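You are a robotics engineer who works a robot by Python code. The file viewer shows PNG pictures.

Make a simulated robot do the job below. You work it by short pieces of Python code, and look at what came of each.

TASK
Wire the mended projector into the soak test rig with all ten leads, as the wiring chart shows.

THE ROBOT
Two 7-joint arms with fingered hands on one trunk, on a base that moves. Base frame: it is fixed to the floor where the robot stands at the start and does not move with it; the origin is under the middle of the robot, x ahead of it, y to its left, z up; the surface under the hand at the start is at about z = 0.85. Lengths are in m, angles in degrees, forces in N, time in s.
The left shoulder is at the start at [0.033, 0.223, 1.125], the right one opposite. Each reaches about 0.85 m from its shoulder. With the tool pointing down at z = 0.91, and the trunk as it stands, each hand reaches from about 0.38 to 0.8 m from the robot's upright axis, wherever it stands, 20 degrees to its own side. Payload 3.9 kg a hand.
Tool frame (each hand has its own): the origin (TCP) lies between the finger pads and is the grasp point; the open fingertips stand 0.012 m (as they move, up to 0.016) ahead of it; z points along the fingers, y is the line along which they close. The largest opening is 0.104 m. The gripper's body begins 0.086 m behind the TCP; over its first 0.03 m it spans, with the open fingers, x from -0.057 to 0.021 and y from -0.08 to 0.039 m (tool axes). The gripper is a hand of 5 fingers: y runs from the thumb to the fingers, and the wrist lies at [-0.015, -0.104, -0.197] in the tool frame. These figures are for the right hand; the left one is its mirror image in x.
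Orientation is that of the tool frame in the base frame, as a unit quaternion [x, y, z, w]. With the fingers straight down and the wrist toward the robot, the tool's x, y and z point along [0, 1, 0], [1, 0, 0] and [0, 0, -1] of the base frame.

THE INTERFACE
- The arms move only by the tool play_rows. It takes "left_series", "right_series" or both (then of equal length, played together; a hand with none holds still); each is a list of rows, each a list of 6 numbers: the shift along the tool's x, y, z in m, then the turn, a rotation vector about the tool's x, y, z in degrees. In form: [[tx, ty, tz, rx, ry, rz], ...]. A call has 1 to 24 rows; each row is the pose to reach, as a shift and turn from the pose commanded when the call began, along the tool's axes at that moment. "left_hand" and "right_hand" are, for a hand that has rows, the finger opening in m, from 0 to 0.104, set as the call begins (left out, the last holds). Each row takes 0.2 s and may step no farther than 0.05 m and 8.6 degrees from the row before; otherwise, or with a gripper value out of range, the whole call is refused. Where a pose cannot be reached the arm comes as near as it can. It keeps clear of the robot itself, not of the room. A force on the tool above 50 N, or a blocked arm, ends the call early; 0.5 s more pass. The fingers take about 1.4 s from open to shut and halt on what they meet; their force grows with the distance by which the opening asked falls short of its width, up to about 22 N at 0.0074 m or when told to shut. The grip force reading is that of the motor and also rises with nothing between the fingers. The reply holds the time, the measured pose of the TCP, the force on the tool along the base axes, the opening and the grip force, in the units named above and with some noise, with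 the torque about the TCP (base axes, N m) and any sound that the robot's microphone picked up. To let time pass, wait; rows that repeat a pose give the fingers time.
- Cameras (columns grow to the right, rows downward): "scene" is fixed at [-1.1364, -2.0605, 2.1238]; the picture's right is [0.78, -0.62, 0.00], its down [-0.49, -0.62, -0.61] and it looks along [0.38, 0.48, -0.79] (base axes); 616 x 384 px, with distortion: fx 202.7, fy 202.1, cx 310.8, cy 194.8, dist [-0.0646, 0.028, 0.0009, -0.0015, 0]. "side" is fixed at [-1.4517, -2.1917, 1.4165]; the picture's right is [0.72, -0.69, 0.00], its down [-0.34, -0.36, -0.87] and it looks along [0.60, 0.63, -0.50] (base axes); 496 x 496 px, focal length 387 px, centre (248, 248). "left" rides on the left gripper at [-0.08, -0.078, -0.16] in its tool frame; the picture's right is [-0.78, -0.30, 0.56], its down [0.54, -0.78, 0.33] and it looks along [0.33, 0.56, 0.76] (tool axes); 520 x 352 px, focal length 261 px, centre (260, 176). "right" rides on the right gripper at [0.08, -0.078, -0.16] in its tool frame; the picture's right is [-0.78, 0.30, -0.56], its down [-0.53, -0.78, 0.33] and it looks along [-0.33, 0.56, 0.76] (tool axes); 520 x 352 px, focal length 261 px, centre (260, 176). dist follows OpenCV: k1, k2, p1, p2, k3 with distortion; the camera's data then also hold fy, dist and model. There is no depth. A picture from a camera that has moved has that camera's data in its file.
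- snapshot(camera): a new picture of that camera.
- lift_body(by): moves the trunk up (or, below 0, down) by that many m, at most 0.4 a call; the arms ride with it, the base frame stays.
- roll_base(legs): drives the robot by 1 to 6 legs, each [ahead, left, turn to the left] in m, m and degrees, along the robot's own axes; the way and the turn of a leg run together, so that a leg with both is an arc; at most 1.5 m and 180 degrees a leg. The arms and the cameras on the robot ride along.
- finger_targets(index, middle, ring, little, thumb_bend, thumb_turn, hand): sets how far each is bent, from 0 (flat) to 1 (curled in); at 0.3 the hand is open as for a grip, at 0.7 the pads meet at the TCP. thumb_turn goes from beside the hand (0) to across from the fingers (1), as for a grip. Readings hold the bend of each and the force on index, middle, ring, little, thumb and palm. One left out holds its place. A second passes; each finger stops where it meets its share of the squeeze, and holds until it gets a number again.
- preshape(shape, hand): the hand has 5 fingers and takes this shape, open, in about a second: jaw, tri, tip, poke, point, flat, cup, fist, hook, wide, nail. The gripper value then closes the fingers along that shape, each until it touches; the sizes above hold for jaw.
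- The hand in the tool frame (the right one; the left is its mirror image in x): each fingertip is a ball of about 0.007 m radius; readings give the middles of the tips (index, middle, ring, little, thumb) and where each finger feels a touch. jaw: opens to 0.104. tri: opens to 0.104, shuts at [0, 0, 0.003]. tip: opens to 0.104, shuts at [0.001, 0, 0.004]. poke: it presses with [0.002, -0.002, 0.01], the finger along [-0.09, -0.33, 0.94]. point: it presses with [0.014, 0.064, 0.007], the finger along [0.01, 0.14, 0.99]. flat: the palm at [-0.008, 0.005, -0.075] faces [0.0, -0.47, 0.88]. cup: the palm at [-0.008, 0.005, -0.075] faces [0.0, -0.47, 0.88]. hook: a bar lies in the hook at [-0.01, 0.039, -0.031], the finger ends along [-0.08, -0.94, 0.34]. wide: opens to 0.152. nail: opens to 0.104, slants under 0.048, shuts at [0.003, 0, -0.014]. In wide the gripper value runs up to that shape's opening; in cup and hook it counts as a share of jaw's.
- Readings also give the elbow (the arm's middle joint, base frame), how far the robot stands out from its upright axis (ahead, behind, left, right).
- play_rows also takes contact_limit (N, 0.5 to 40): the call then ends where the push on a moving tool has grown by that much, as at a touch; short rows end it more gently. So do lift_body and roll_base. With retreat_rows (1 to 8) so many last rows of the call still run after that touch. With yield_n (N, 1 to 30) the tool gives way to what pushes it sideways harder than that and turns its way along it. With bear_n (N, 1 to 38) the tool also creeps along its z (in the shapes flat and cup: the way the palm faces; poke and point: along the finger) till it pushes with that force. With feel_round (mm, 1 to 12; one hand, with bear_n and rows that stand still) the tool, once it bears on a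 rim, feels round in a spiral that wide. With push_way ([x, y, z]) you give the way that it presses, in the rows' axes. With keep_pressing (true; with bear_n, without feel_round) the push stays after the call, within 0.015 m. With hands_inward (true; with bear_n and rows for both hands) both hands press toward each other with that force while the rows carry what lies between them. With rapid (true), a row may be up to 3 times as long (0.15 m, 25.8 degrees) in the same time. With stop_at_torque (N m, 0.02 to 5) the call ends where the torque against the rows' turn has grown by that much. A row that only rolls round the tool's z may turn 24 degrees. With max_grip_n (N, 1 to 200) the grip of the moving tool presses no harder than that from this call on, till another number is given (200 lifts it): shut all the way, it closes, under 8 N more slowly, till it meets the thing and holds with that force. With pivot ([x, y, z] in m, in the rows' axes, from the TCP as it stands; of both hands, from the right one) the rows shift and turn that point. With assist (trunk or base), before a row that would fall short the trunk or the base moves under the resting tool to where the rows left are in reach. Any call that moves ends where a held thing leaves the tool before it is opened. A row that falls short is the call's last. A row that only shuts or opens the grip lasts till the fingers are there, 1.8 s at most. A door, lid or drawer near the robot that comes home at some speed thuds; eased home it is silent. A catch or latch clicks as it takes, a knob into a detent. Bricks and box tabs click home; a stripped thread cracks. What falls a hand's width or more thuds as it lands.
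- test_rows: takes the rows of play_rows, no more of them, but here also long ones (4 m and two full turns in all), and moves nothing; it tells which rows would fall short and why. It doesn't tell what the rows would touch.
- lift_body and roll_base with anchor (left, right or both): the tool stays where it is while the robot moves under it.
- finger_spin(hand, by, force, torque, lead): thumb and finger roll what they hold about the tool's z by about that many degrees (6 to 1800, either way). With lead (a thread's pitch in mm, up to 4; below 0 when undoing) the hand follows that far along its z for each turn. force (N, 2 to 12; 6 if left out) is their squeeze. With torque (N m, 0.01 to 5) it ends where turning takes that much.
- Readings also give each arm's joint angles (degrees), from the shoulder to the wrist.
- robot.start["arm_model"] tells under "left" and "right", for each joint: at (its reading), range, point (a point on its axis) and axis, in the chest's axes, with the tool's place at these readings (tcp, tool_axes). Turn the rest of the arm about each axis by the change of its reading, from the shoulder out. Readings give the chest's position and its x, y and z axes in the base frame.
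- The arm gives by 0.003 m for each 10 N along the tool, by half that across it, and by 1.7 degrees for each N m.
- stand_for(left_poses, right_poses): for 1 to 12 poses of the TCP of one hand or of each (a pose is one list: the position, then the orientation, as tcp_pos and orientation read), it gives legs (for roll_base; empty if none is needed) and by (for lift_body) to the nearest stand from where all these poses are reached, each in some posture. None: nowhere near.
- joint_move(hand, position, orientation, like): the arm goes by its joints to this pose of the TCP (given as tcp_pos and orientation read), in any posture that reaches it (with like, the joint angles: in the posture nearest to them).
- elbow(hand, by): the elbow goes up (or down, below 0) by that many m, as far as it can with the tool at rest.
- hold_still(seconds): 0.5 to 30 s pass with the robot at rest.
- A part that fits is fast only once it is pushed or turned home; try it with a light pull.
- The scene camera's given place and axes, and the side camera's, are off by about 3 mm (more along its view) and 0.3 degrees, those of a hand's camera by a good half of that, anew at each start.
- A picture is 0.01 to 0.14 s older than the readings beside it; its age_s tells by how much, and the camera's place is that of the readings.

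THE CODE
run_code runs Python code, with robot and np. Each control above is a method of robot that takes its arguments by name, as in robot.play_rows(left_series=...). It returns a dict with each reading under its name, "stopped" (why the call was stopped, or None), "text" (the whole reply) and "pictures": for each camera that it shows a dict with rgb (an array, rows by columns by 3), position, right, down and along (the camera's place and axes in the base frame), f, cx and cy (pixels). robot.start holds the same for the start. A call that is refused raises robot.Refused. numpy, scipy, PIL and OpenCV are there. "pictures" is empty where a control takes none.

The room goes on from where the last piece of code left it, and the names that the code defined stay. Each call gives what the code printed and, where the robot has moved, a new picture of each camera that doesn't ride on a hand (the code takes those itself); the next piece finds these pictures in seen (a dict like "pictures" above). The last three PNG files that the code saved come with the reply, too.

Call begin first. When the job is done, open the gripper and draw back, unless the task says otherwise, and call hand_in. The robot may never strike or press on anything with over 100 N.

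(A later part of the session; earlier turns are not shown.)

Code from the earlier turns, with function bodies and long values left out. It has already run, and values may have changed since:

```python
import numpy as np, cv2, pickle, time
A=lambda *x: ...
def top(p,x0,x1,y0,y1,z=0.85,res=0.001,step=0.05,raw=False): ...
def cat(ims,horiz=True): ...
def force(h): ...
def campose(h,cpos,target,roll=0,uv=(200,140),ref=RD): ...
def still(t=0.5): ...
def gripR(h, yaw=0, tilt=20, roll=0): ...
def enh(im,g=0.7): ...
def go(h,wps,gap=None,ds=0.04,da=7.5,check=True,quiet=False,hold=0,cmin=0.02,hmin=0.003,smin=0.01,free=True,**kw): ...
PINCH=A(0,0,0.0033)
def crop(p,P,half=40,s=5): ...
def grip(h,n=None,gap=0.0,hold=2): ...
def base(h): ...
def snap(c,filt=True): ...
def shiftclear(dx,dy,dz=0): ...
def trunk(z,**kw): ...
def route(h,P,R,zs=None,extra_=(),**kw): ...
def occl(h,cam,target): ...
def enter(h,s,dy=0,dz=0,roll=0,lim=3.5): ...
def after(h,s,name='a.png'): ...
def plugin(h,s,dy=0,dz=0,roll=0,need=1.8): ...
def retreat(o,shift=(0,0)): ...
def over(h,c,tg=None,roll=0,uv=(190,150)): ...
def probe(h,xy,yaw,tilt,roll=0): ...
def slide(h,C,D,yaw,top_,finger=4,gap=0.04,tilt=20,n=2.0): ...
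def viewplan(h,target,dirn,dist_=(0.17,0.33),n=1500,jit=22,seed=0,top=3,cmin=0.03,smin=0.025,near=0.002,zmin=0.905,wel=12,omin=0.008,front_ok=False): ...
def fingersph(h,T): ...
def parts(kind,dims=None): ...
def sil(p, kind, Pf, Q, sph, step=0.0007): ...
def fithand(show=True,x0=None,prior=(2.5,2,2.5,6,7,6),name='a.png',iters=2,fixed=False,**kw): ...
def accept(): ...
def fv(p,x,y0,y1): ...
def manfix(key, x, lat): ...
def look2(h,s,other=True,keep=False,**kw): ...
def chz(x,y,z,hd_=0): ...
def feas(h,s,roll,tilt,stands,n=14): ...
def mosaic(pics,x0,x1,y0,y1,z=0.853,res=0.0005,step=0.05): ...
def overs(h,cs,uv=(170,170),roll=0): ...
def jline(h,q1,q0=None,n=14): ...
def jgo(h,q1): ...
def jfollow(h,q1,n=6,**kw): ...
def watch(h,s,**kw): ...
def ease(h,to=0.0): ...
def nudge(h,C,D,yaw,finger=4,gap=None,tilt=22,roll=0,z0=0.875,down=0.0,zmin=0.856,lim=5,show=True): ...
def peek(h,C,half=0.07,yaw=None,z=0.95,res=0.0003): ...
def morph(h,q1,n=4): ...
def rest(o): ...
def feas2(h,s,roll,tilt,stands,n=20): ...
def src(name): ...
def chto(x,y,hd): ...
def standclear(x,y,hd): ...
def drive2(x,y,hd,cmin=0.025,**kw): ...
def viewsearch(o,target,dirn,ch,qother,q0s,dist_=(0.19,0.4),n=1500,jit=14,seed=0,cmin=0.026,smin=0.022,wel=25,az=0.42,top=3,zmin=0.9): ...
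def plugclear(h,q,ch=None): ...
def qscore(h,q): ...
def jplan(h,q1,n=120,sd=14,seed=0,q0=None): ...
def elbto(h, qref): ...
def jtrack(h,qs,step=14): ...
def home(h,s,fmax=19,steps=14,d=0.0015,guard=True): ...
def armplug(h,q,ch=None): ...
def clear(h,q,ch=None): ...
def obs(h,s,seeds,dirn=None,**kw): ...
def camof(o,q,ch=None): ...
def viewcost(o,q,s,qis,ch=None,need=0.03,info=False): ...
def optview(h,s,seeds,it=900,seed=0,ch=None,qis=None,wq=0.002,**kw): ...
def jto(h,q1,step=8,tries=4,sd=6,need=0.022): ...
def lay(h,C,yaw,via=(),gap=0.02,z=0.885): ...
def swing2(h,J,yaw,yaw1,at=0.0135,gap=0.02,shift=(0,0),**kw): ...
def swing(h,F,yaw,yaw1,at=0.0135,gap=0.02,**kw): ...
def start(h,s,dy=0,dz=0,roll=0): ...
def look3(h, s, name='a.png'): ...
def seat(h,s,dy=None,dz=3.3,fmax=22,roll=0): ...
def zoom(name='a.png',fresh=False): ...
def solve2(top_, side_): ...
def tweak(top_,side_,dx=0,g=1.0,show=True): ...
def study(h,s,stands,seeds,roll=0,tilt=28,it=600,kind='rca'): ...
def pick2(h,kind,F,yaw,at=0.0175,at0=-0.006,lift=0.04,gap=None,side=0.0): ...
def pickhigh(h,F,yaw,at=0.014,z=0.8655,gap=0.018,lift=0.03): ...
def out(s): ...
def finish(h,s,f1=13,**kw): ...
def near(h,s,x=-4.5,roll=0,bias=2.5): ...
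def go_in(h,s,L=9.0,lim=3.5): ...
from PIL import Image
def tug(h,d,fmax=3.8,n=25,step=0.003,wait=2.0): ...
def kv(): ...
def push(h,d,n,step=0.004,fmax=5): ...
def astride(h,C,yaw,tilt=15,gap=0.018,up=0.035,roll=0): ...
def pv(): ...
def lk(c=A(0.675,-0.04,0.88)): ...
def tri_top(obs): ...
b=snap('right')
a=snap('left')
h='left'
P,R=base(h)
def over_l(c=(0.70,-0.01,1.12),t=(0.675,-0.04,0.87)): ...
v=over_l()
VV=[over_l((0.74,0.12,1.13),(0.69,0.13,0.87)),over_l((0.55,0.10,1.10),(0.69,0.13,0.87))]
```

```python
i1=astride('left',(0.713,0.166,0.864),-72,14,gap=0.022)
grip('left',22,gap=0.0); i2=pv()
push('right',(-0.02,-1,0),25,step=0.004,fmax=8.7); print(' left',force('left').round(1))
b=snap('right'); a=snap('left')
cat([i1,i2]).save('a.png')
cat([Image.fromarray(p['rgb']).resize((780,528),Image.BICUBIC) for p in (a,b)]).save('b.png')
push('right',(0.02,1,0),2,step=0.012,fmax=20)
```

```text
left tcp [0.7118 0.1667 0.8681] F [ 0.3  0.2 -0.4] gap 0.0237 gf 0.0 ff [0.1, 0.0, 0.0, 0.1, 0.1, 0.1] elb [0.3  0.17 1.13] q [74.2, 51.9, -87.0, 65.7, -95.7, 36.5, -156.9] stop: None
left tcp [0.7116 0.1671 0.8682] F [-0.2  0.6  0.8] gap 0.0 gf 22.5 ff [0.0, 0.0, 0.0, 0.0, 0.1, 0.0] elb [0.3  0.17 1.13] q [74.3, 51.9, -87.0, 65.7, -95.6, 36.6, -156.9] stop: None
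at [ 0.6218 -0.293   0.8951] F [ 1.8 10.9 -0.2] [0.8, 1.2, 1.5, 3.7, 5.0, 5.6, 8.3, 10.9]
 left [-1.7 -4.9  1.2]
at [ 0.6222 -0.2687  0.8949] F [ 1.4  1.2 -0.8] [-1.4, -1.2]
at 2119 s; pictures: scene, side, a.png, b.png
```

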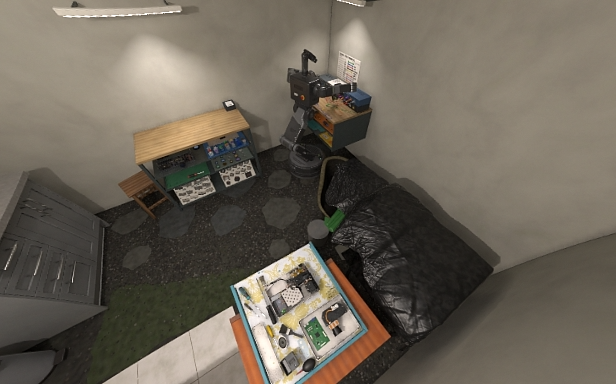

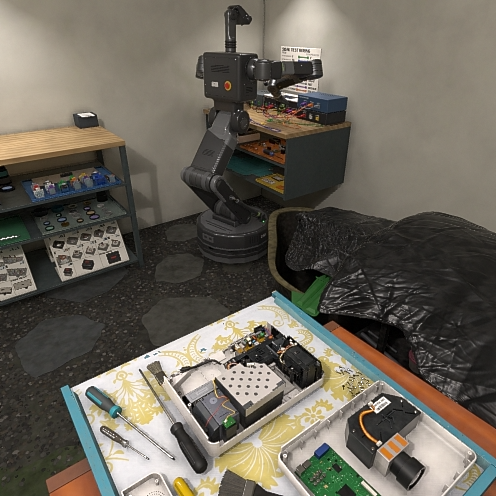

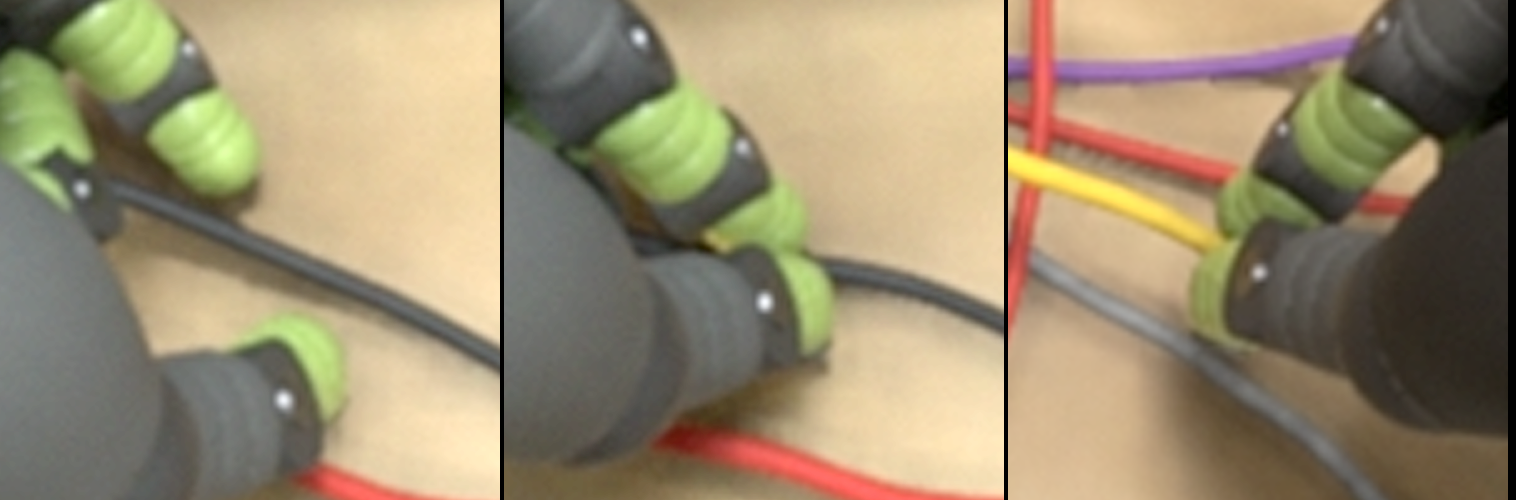

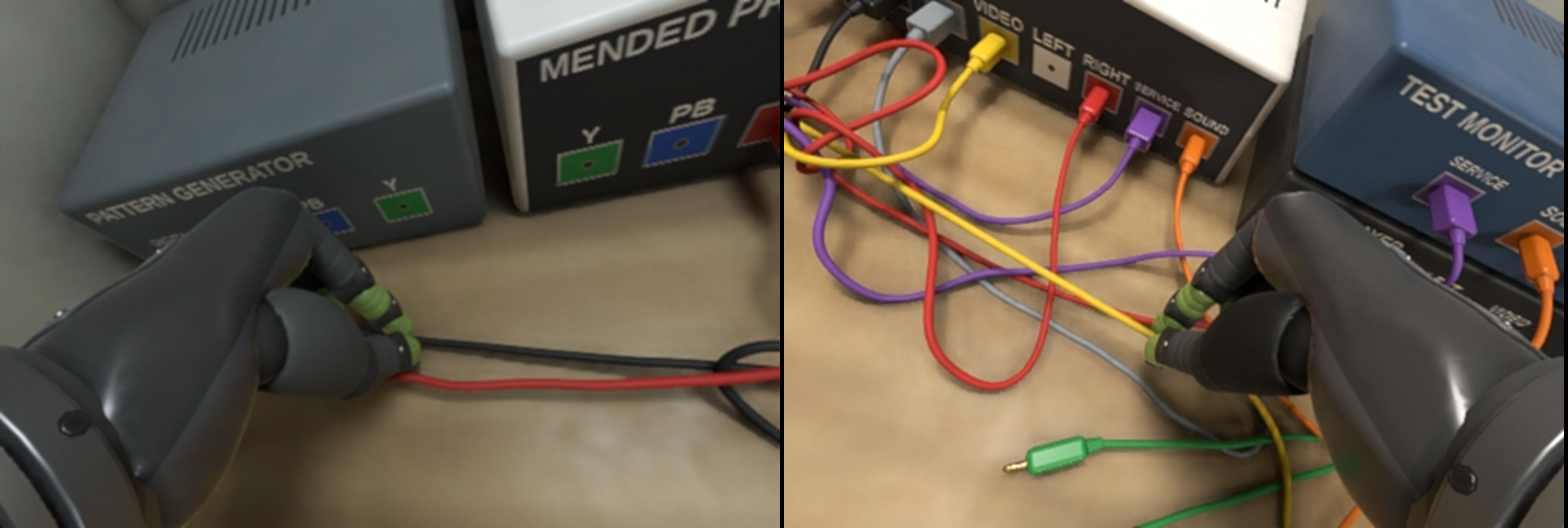

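```python
push('right',(0.02,1,0),1,step=0.012,fmax=20)
h='left'; go(h,(None,None),gap=0.022,check=False,hold=2,quiet=True)
P,R=base(h); go(h,(P+A(-0.005,0,0.05),R),ds=0.005,contact_limit=3,quiet=True)
VV=[over_l((0.72,-0.04,1.12),(0.665,-0.07,0.87)),over_l((0.55,-0.04,1.10),(0.665,-0.07,0.87))]
cat([enh(top(b,0.59,0.76,-0.16,0.02,z=0.885,res=0.00024,step=0.02),0.8) for b in VV]).save('a.png')
print([v['position'].round(3) for v in VV])
```

```text
at [ 0.6225 -0.2567  0.8949] F [-0.5 -0.4 -0.1] [0.4]
[array([ 0.719, -0.041,  1.119]), array([ 0.55 , -0.041,  1.115])]
at 2130 s; pictures: scene, side, a.png
```

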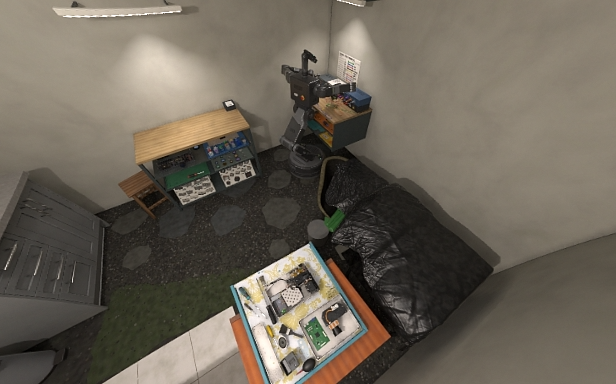

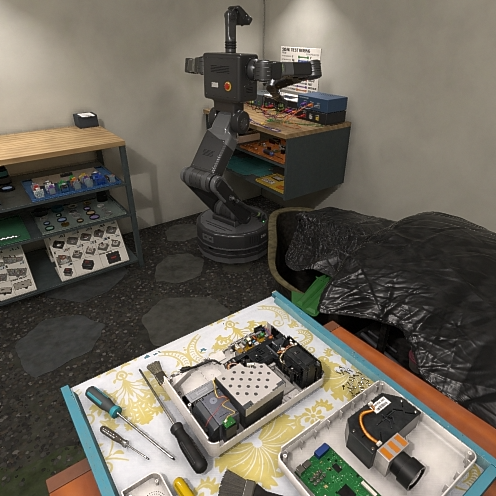

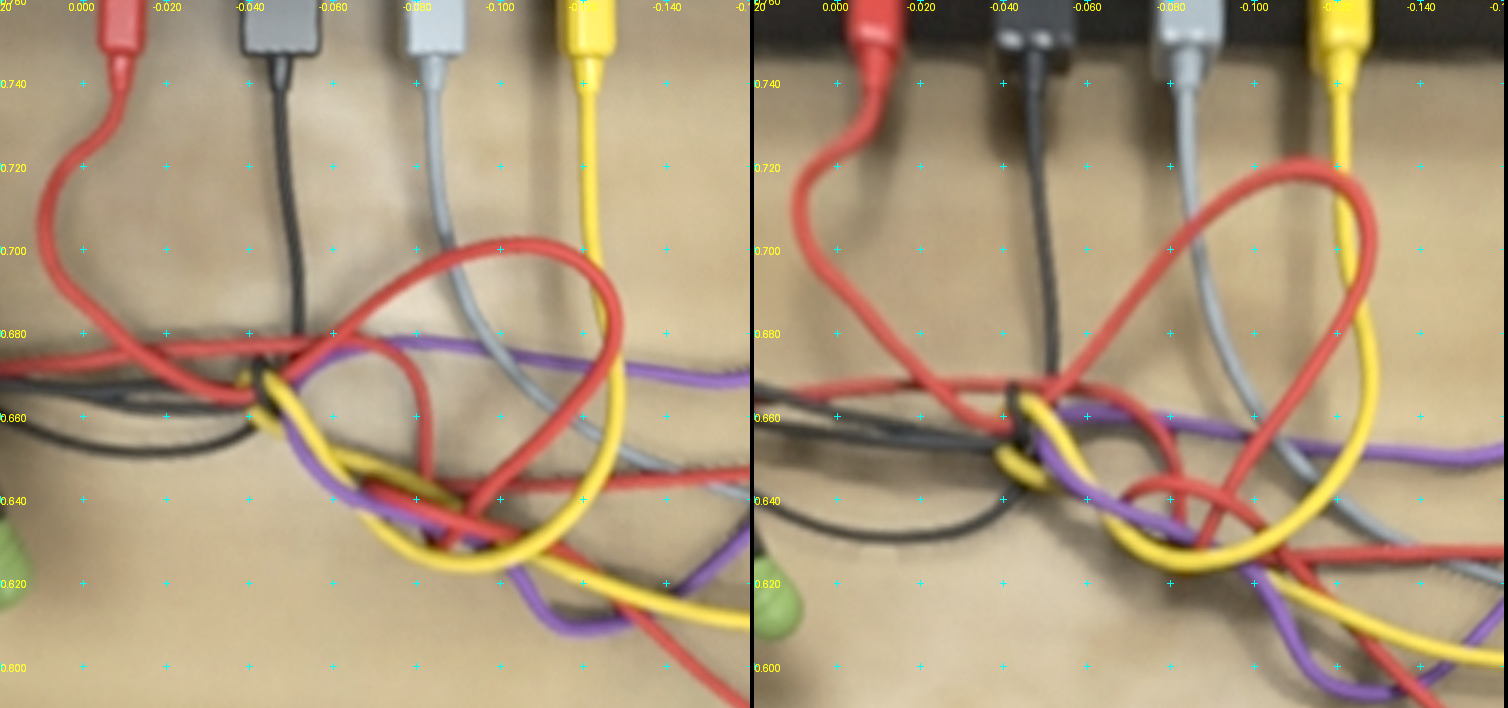

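```python
P,R=base('right'); C=P+R@PINCH; R2=gripR('right',88,42)
go('right',(C-R2@PINCH,R2),da=5,quiet=True)
i1=astride('left',(0.6365,-0.116,0.8925),-45,22,gap=0.009,up=0.04)
b=snap('right'); cat([i1,enh(crop(b,A(0.64,-0.11,0.89),50,5),0.8)]).save('a.png')
```

```text
NOT MOVED: right hand would fall short: row 5, 6 (row 5: joint 5 at its end (1 is at the shoulder); short by 0.001 m and 3.0 degrees; another posture of the arm reaches the last pose; with assist the robot looks for a place from which the rows are in reach)
Traceback (most recent call last):
  File "code323", line 3, in <module>
    go('right',(C-R2@PINCH,R2),da=5,quiet=True)
    ~~^^^^^^^^^^^^^^^^^^^^^^^^^^^^^^^^^^^^^^^^^
RuntimeError: unreachable
at 2130 s; pictures: scene, side
```

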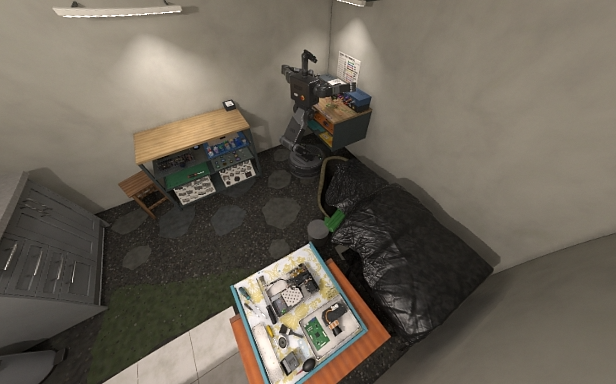

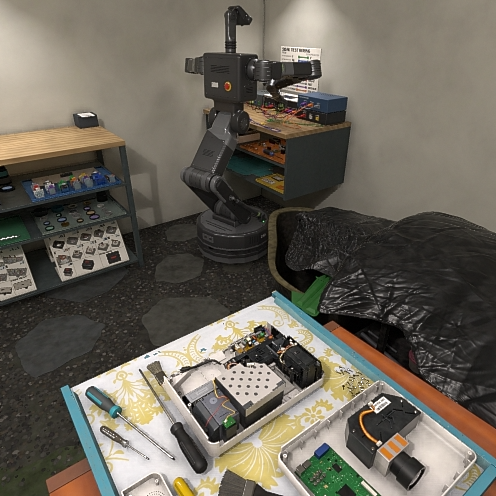

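```python
R2=gripR('right',106,36)
go('right',(C-R2@PINCH,R2),da=5)
i1=astride('left',(0.6365,-0.116,0.8925),-48,24,gap=0.009,up=0.04)
b=snap('right'); cat([i1,enh(crop(b,A(0.64,-0.11,0.89),50,5),0.8)]).save('a.png')
```

```text
right tcp [ 0.6209 -0.2601  0.8933] F [ 0.5 -0.6  0.2] gap 0.0 gf 21.8 ff [0.0, 0.0, 0.0, 0.0, 0.1, 0.0] elb [ 0.55 -0.69  1.16] q [83.5, 43.6, -112.0, 118.1, -159.8, 38.0, -58.2] stop: None
left tcp [ 0.6354 -0.115   0.8958] F [-0.2 -0.1  0.8] gap 0.0083 gf 0.0 ff [0.0, 0.0, 0.0, 0.0, 0.0, 0.1] elb [0.34 0.14 1.11] q [72.2, 42.0, -92.9, 117.2, -153.3, 75.6, -58.5] stop: None
at 2137 s; pictures: scene, side, a.png
```

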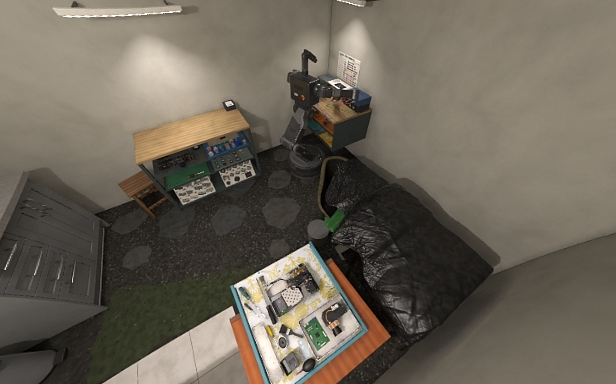

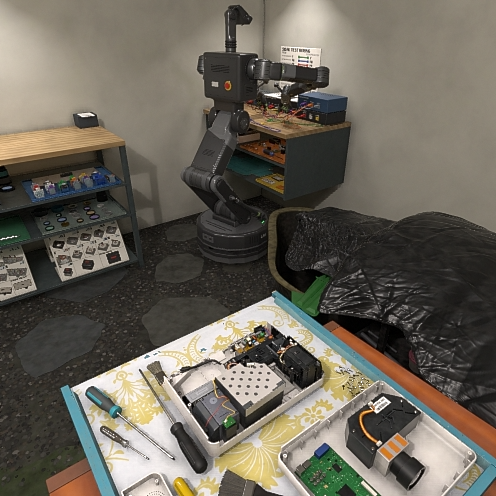

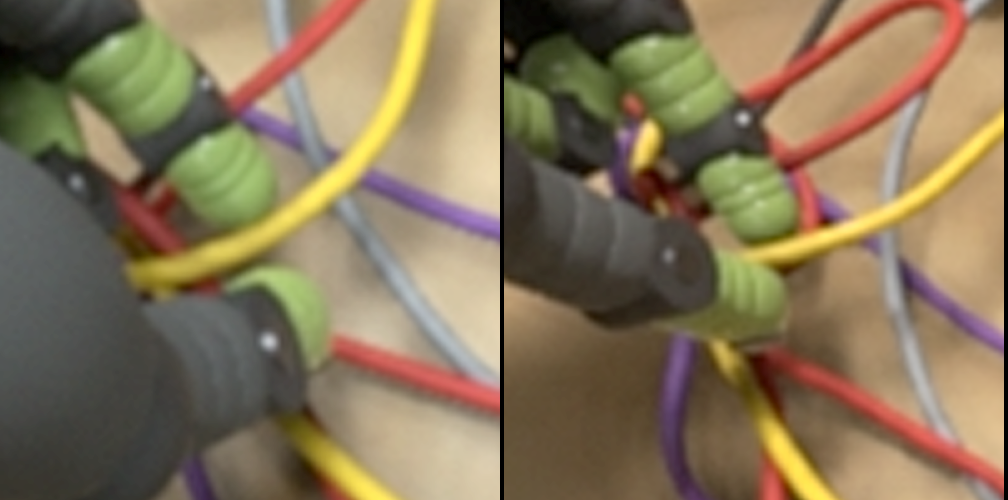

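```python
grip('left',22,gap=0.0); h='left'; R=base(h)[1]
r=go(h,[(A(0.645,-0.105,0.925),R),(A(0.685,-0.085,0.94),R),(A(0.715,-0.055,0.935),gripR(h,-40,24))],ds=0.005,contact_limit=3); still()
def lk2(c=A(0.685,-0.055,0.895),w=60):
    return cat([enh(crop(snap('left'),c,int(w*1.4),4),0.8),enh(crop(snap('right'),c,int(w*0.93),6),0.8)])
lk2().save('a.png'); print(force('left').round(1),force('right').round(1))
```

```text
left tcp [ 0.6357 -0.1151  0.8959] F [-0.   0.1  0.5] gap 0.0 gf 21.6 ff [0.0, 0.0, 0.1, 0.0, 0.0, 0.1] elb [0.34 0.14 1.12] q [72.2, 42.0, -92.9, 117.2, -153.3, 75.6, -58.5] stop: None
left tcp [ 0.7152 -0.0551  0.9344] F [ 0.6 -0.2  0. ] gap 0.0 gf 21.9 ff [0.1, 0.1, 0.0, 0.0, 0.1, 0.0] elb [0.36 0.14 1.14] q [77.8, 39.6, -88.2, 101.1, -143.4, 72.7, -65.5] stop: None
[0.7 0.2 0.1] [0.8 0.2 0.5]
at 2147 s; pictures: scene, side, a.png
```

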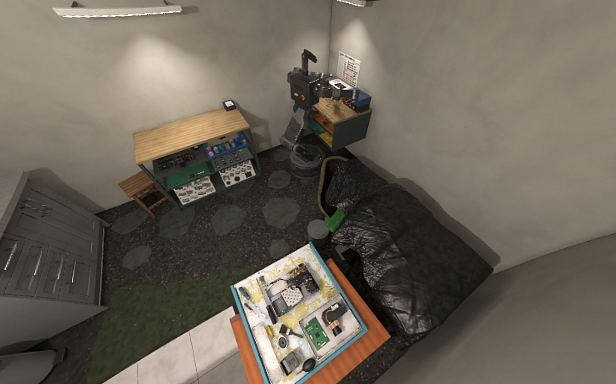

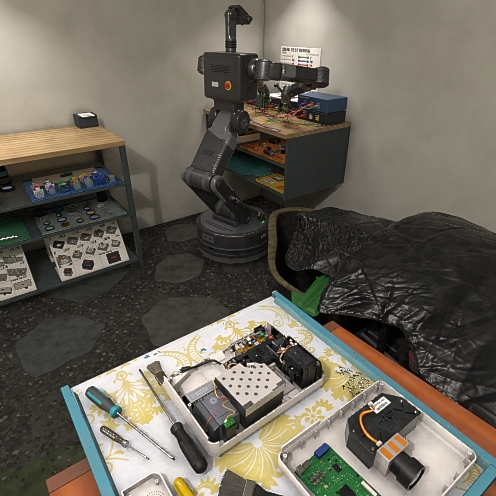

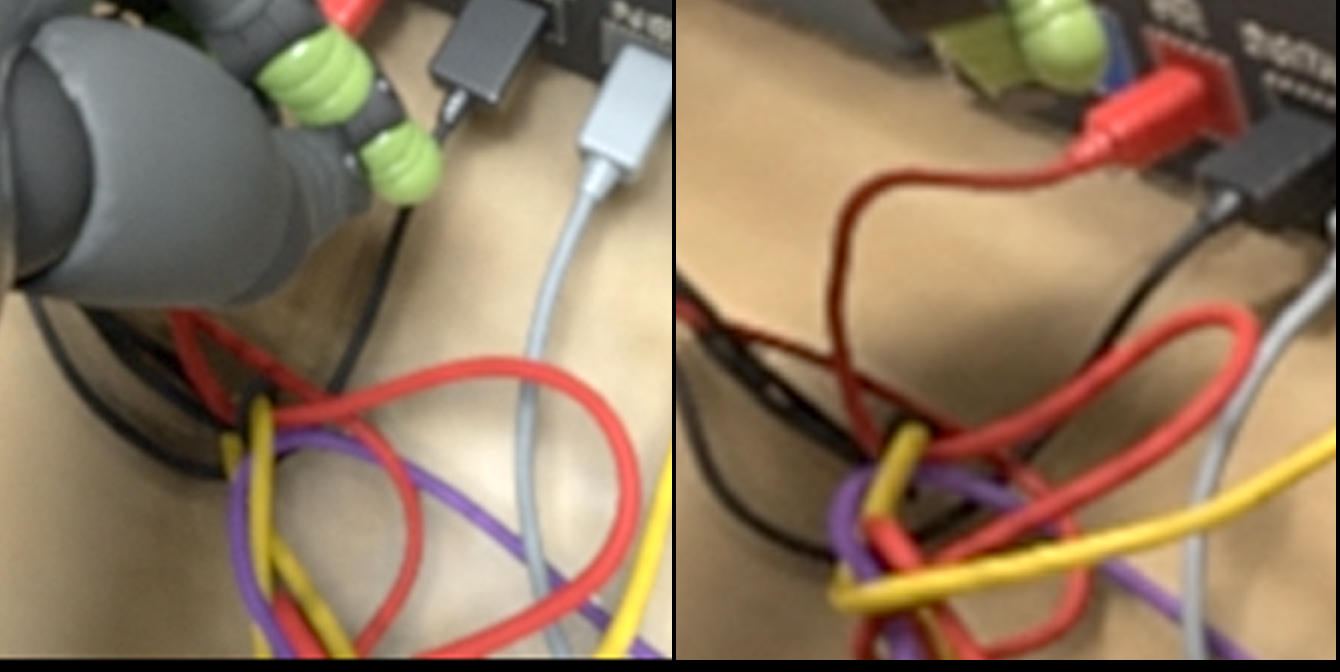

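```python
h='left'; go(h,(None,None),gap=0.015,check=False,hold=2,quiet=True)
VV=[over_l((0.72,-0.04,1.12),(0.665,-0.07,0.87)),over_l((0.55,-0.04,1.10),(0.665,-0.07,0.87))]
cat([enh(top(b,0.59,0.76,-0.17,0.01,z=0.89,res=0.00024,step=0.02),0.8) for b in VV]).save('a.png')
```

```text
at 2155 s; pictures: scene, side, a.png
```

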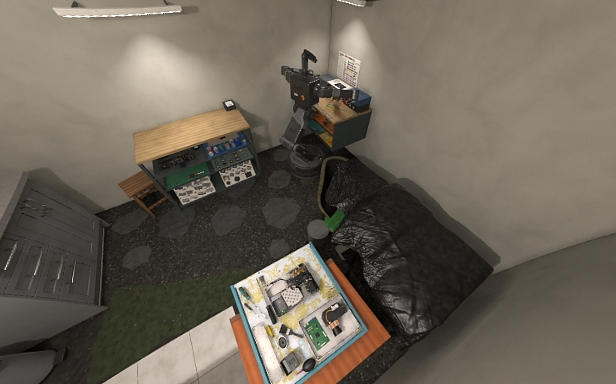

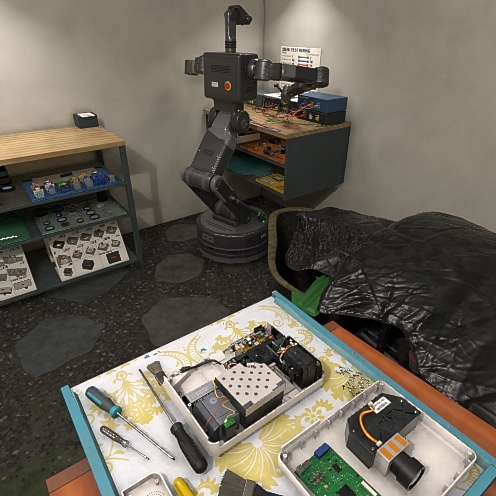

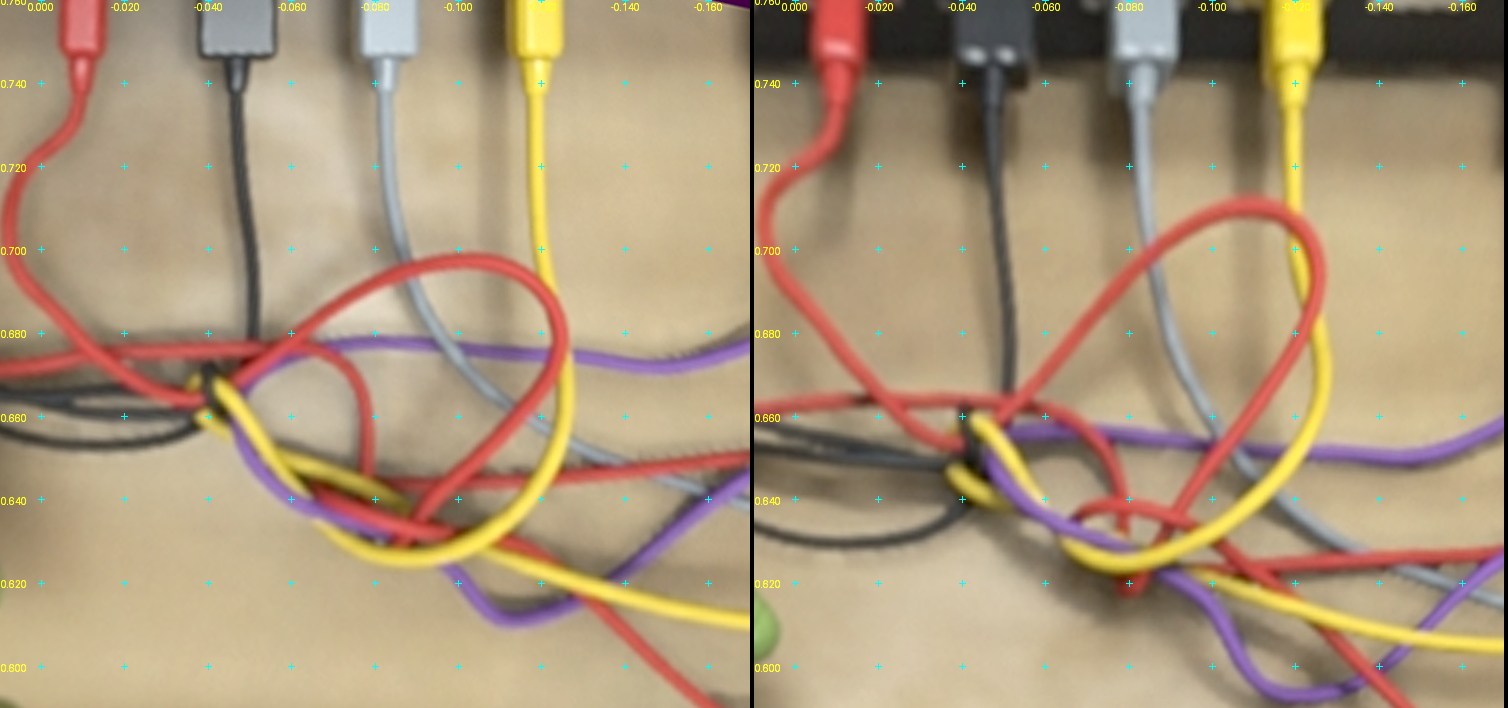

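```python
i1=astride('left',(0.637,-0.1135,0.894),-48,24,gap=0.009,up=0.04)
grip('left',6,gap=0.0,hold=3); still()
c=base('left')[0]
i2=enh(crop(snap('left'),c,50,5),0.8); i3=enh(crop(snap('right'),c,50,5),0.8)
cat([i1,i2,i3]).save('a.png')
```

```text
left tcp [ 0.6349 -0.1128  0.8953] F [0.4 0.6 0.5] gap 0.0062 gf 0.1 ff [0.0, 0.0, 0.0, 0.1, 0.0, 0.1] elb [0.33 0.14 1.1 ] q [67.2, 42.4, -86.7, 117.3, -154.6, 77.1, -62.6] stop: None
left tcp [ 0.6345 -0.1128  0.8953] F [ 0.3 -0.6  0.3] gap 0.0 gf 6.2 ff [0.0, 0.1, 0.1, 0.1, 0.0, 0.0] elb [0.33 0.14 1.1 ] q [67.2, 42.4, -86.7, 117.4, -154.6, 77.1, -62.6] stop: None
at 2162 s; pictures: scene, side, a.png
```

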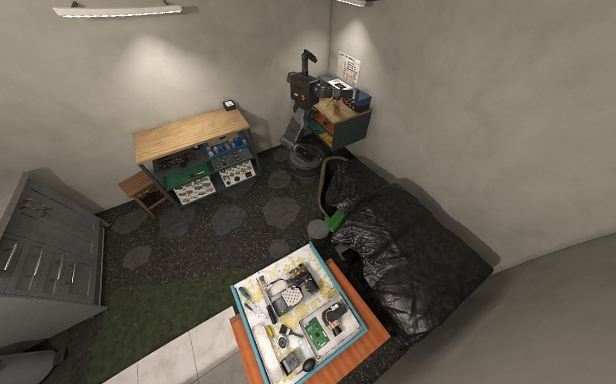

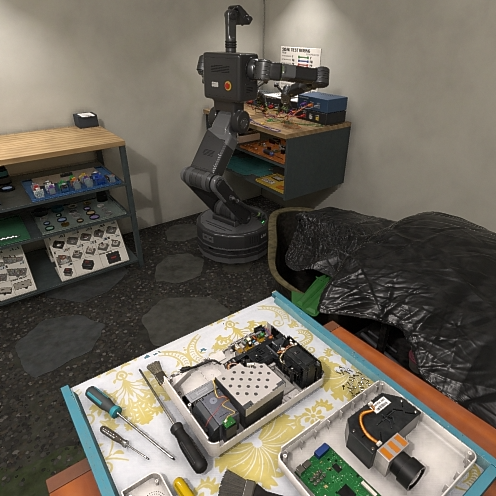

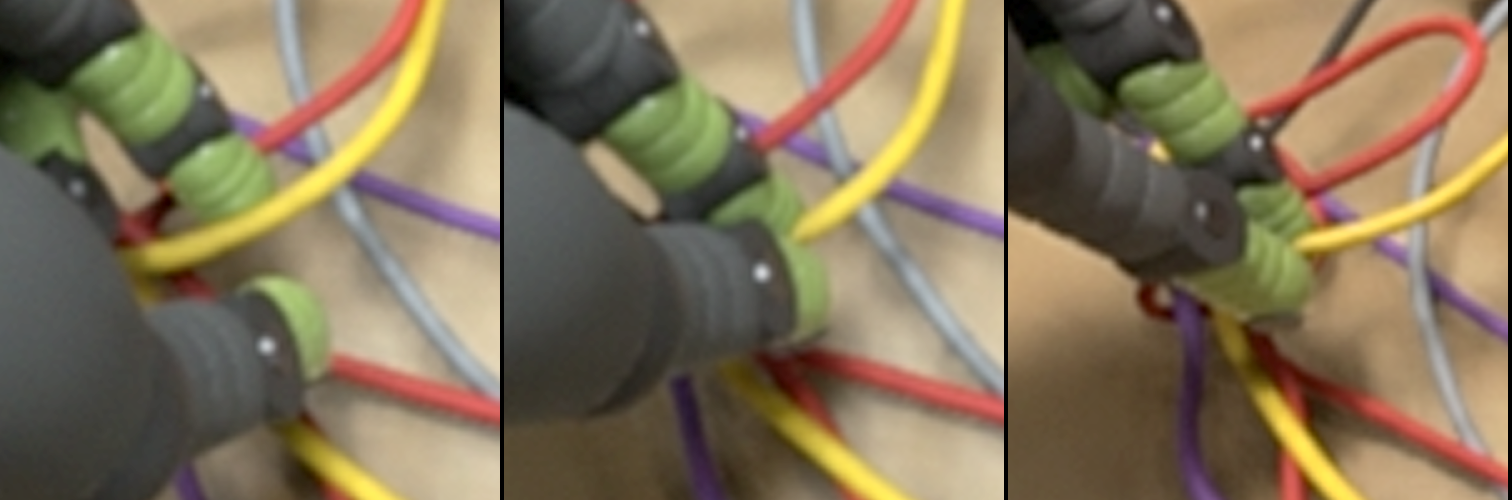

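```python
h='left'; R=base(h)[1]
r=go(h,[(A(0.645,-0.105,0.92),R)],ds=0.004,contact_limit=3); still(); i1=enh(crop(snap('right'),A(0.67,-0.08,0.9),70,4),0.8)
r=go(h,[(A(0.68,-0.085,0.935),R)],ds=0.004,contact_limit=3); still(); i2=enh(crop(snap('right'),A(0.67,-0.08,0.9),70,4),0.8)
cat([i1,i2]).save('a.png'); print(force('left').round(1),force('right').round(1))
```

```text
left tcp [ 0.6454 -0.103   0.9194] F [-0.2 -0.1  0.6] gap 0.0 gf 6.2 ff [0.0, 0.0, 0.1, 0.0, 0.0, 0.0] elb [0.33 0.15 1.11] q [69.9, 43.2, -84.8, 117.1, -150.5, 77.3, -65.2] stop: None
left tcp [ 0.681  -0.085   0.9343] F [ 0.1  0.2 -0.2] gap 0.0 gf 6.1 ff [0.1, 0.0, 0.1, 0.0, 0.1, 0.1] elb [0.34 0.14 1.12] q [72.6, 42.4, -83.2, 110.0, -146.0, 73.5, -70.6] stop: None
[-0.2 -0.5 -1. ] [ 0.1 -0.3  0. ]
at 2168 s; pictures: scene, side, a.png
```

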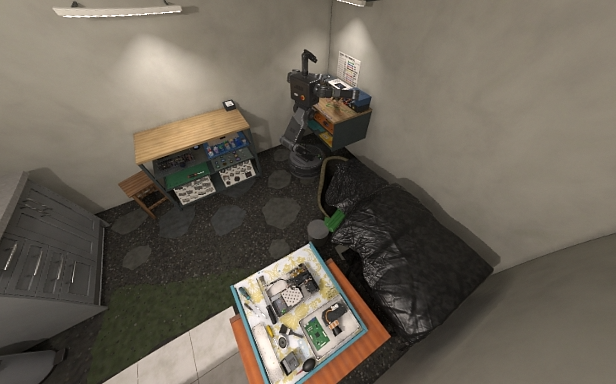

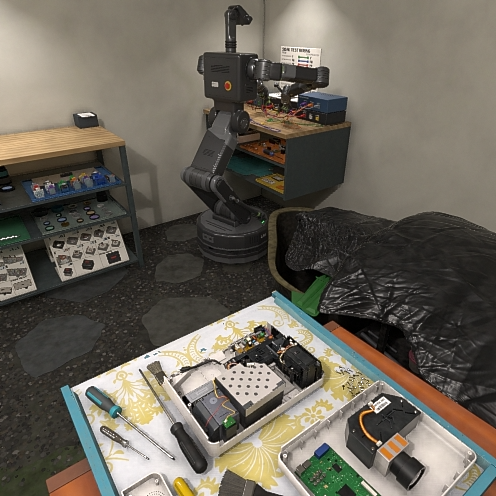

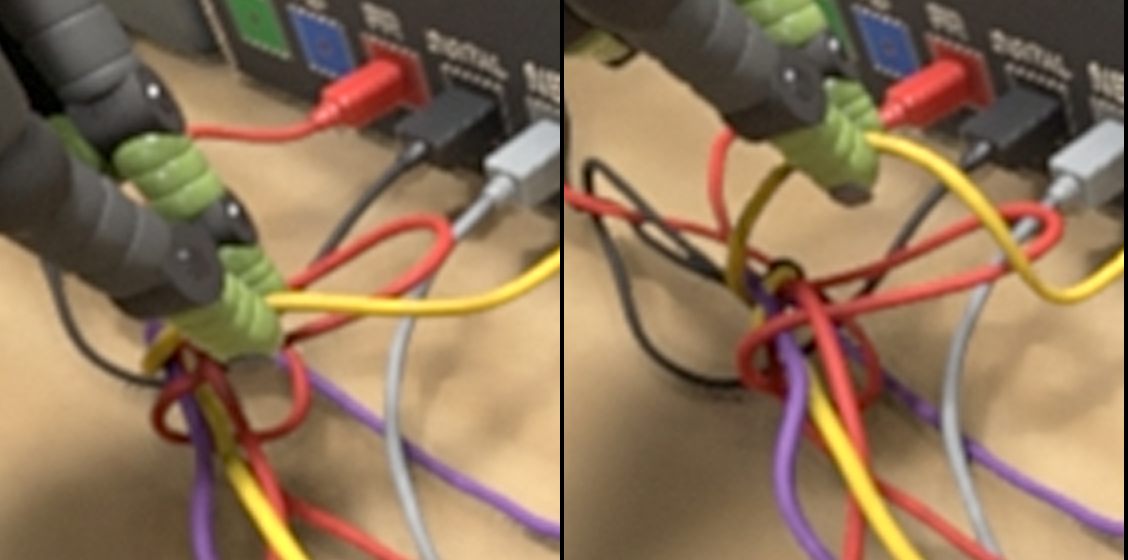

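```python
r=go(h,[(A(0.705,-0.05,0.947),gripR(h,-42,24))],ds=0.004,contact_limit=3); still(); i1=enh(crop(snap('right'),A(0.67,-0.06,0.9),60,5),0.8)
print(force('left').round(1),force('right').round(1))
push('right',(-0.1,-1,0),10,step=0.004,fmax=5); print(' left',force('left').round(1))
i2=enh(crop(snap('right'),A(0.67,-0.06,0.9),60,5),0.8)
cat([i1,i2]).save('a.png')
```

```text
left tcp [ 0.7045 -0.0498  0.9479] F [-0.5 -1.  -1.2] gap 0.0 gf 6.3 ff [0.0, 0.0, 0.0, 0.0, 0.1, 0.1] elb [0.35 0.14 1.12] q [74.2, 41.9, -81.5, 104.1, -143.6, 74.5, -70.7] stop: None
[-0.4 -0.1 -0.6] [-0.  -0.4  0.2]
at [ 0.6188 -0.2992  0.8941] F [ 0.8  2.7 -0.4] [0.4, 0.9, 1.0, 1.5, 0.9, 0.5, 1.2, 1.7, 2.5, 2.8]
 left [ 0.2 -1.1 -0.1]
at 2179 s; pictures: scene, side, a.png
```

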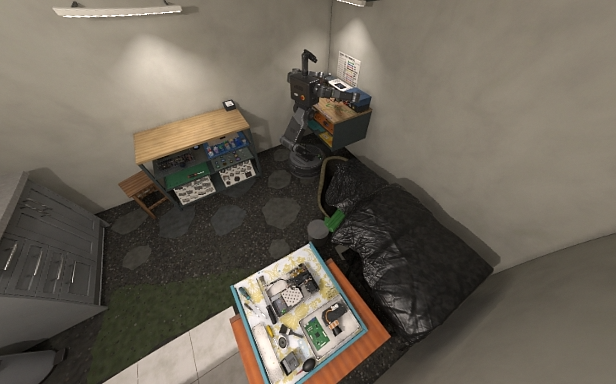

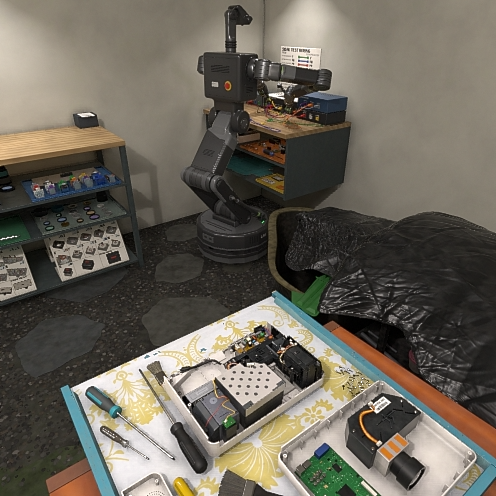

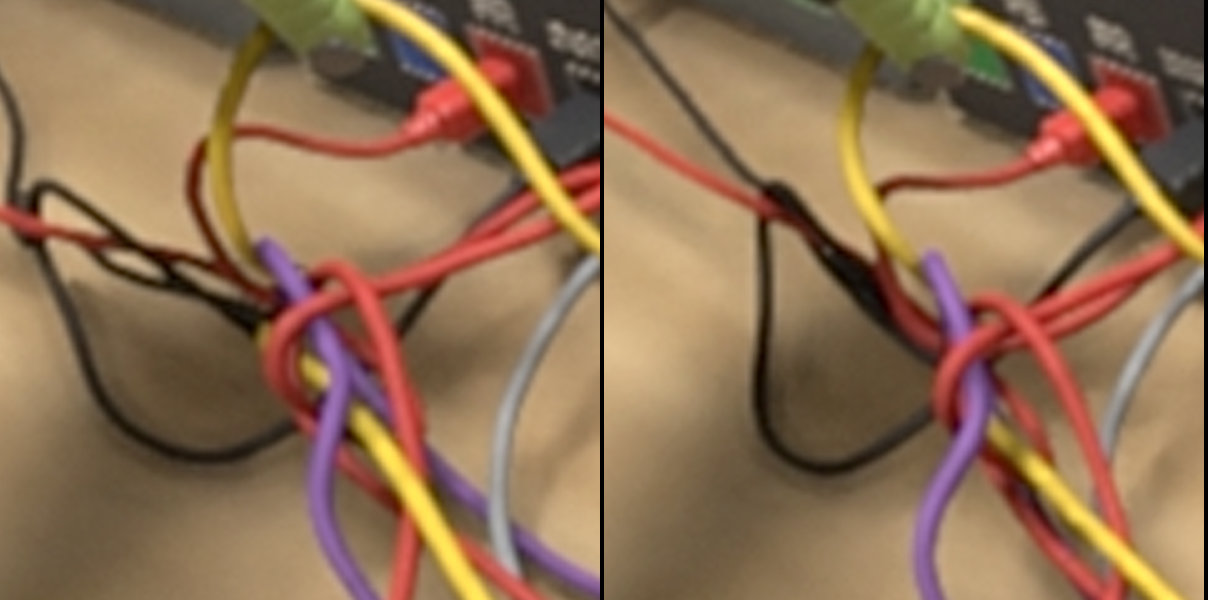

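```python
def floss(n,fmax=5.5):
    log=[]
    for i in range(n):
        P,R=base('right'); go('right',(P+A(-0.0004,-0.004,0),R),check=False,quiet=True,hold=2,free=False); Fr=force('right'); Fl=force('left')
        if np.linalg.norm(Fl)>1.6:
            P,R=base('left'); go('left',(P+Fl/np.linalg.norm(Fl)*0.005,R),check=False,quiet=True,hold=2,free=False); Fr=force('right')
        log.append((round(float(Fr[1]),1),round(float(np.linalg.norm(Fl)),1)))
        if np.linalg.norm(Fr)>fmax: break
    print(log,'R',base('right')[0].round(3),'L',base('left')[0].round(3))
floss(10)
i2=enh(crop(snap('right'),A(0.67,-0.07,0.9),60,5),0.8); i1=enh(crop(snap('left'),A(0.67,-0.07,0.9),100,3),0.8)
cat([i1,i2]).save('a.png')
```

```text
[(8.6, 0.2)] R [ 0.618 -0.303  0.894] L [ 0.705 -0.05   0.947]
at 2180 s; pictures: scene, side, a.png
```

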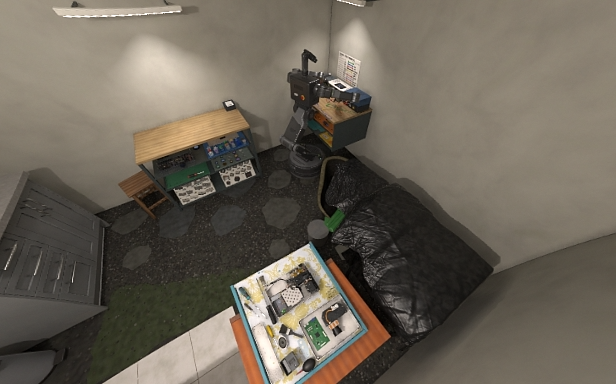

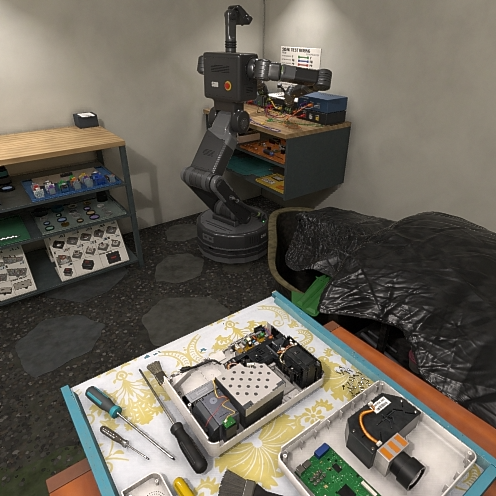

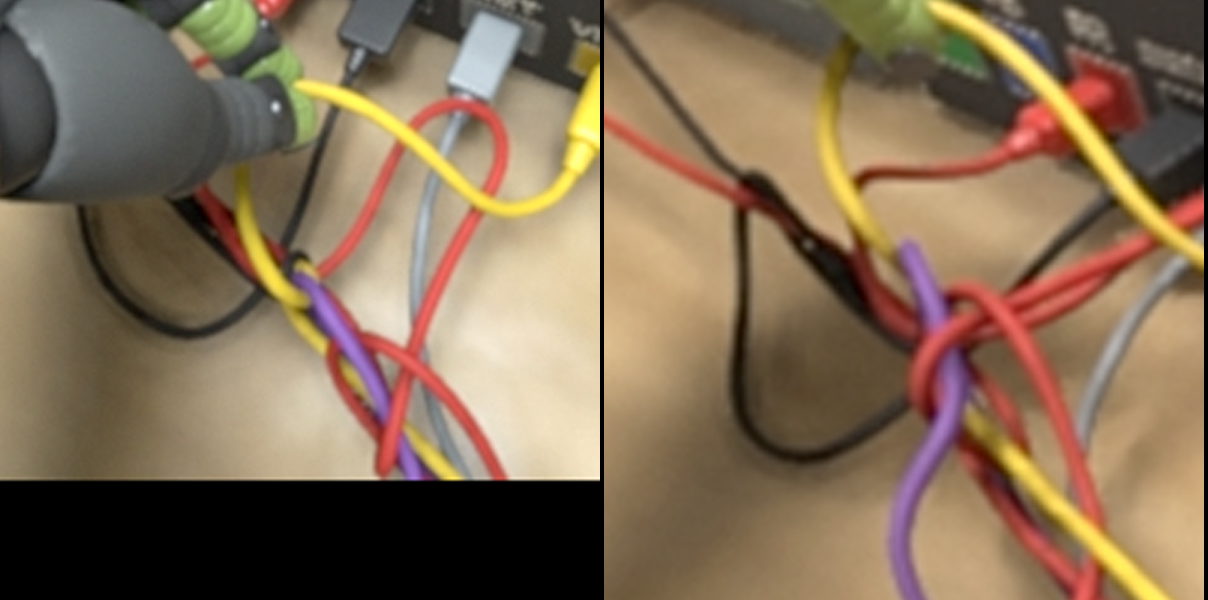

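```python
push('right',(0.1,1,0),2,step=0.012,fmax=20)
h='left'
go(h,[(A(0.68,-0.09,0.935),gripR(h,-48,24)),(A(0.65,-0.11,0.91),None)],ds=0.005,contact_limit=3,quiet=True)
go(h,(None,None),gap=0.015,check=False,hold=2,quiet=True,max_grip_n=22)
P,R=base(h); go(h,[(P+A(0,0,0.04),R),(A(0.60,0.08,1.0),gripR(h,-50,20))],ds=0.015,quiet=True)
h='right'; P,R=base(h); go(h,(P-A(0,0,0.012),R),ds=0.004,check=False,quiet=True)
go(h,(None,None),gap=0.02,check=False,hold=2,quiet=True)
P,R=base(h); go(h,(P+A(0,0,0.06),R),ds=0.006,contact_limit=3,quiet=True)
pr=overs('right',[(0.58,-0.14,1.14),(0.56,-0.30,1.14),(0.54,-0.44,1.15)]); print(len(pr))
mosaic(pr,0.38,0.80,-0.62,0.06,res=0.0005,z=0.858).save('a.png')
```

```text
at [ 0.6206 -0.2789  0.894 ] F [ 0.1 -0.1  0.1] [-1.8, 0.1]
3
at 2206 s; pictures: scene, side, a.png
```

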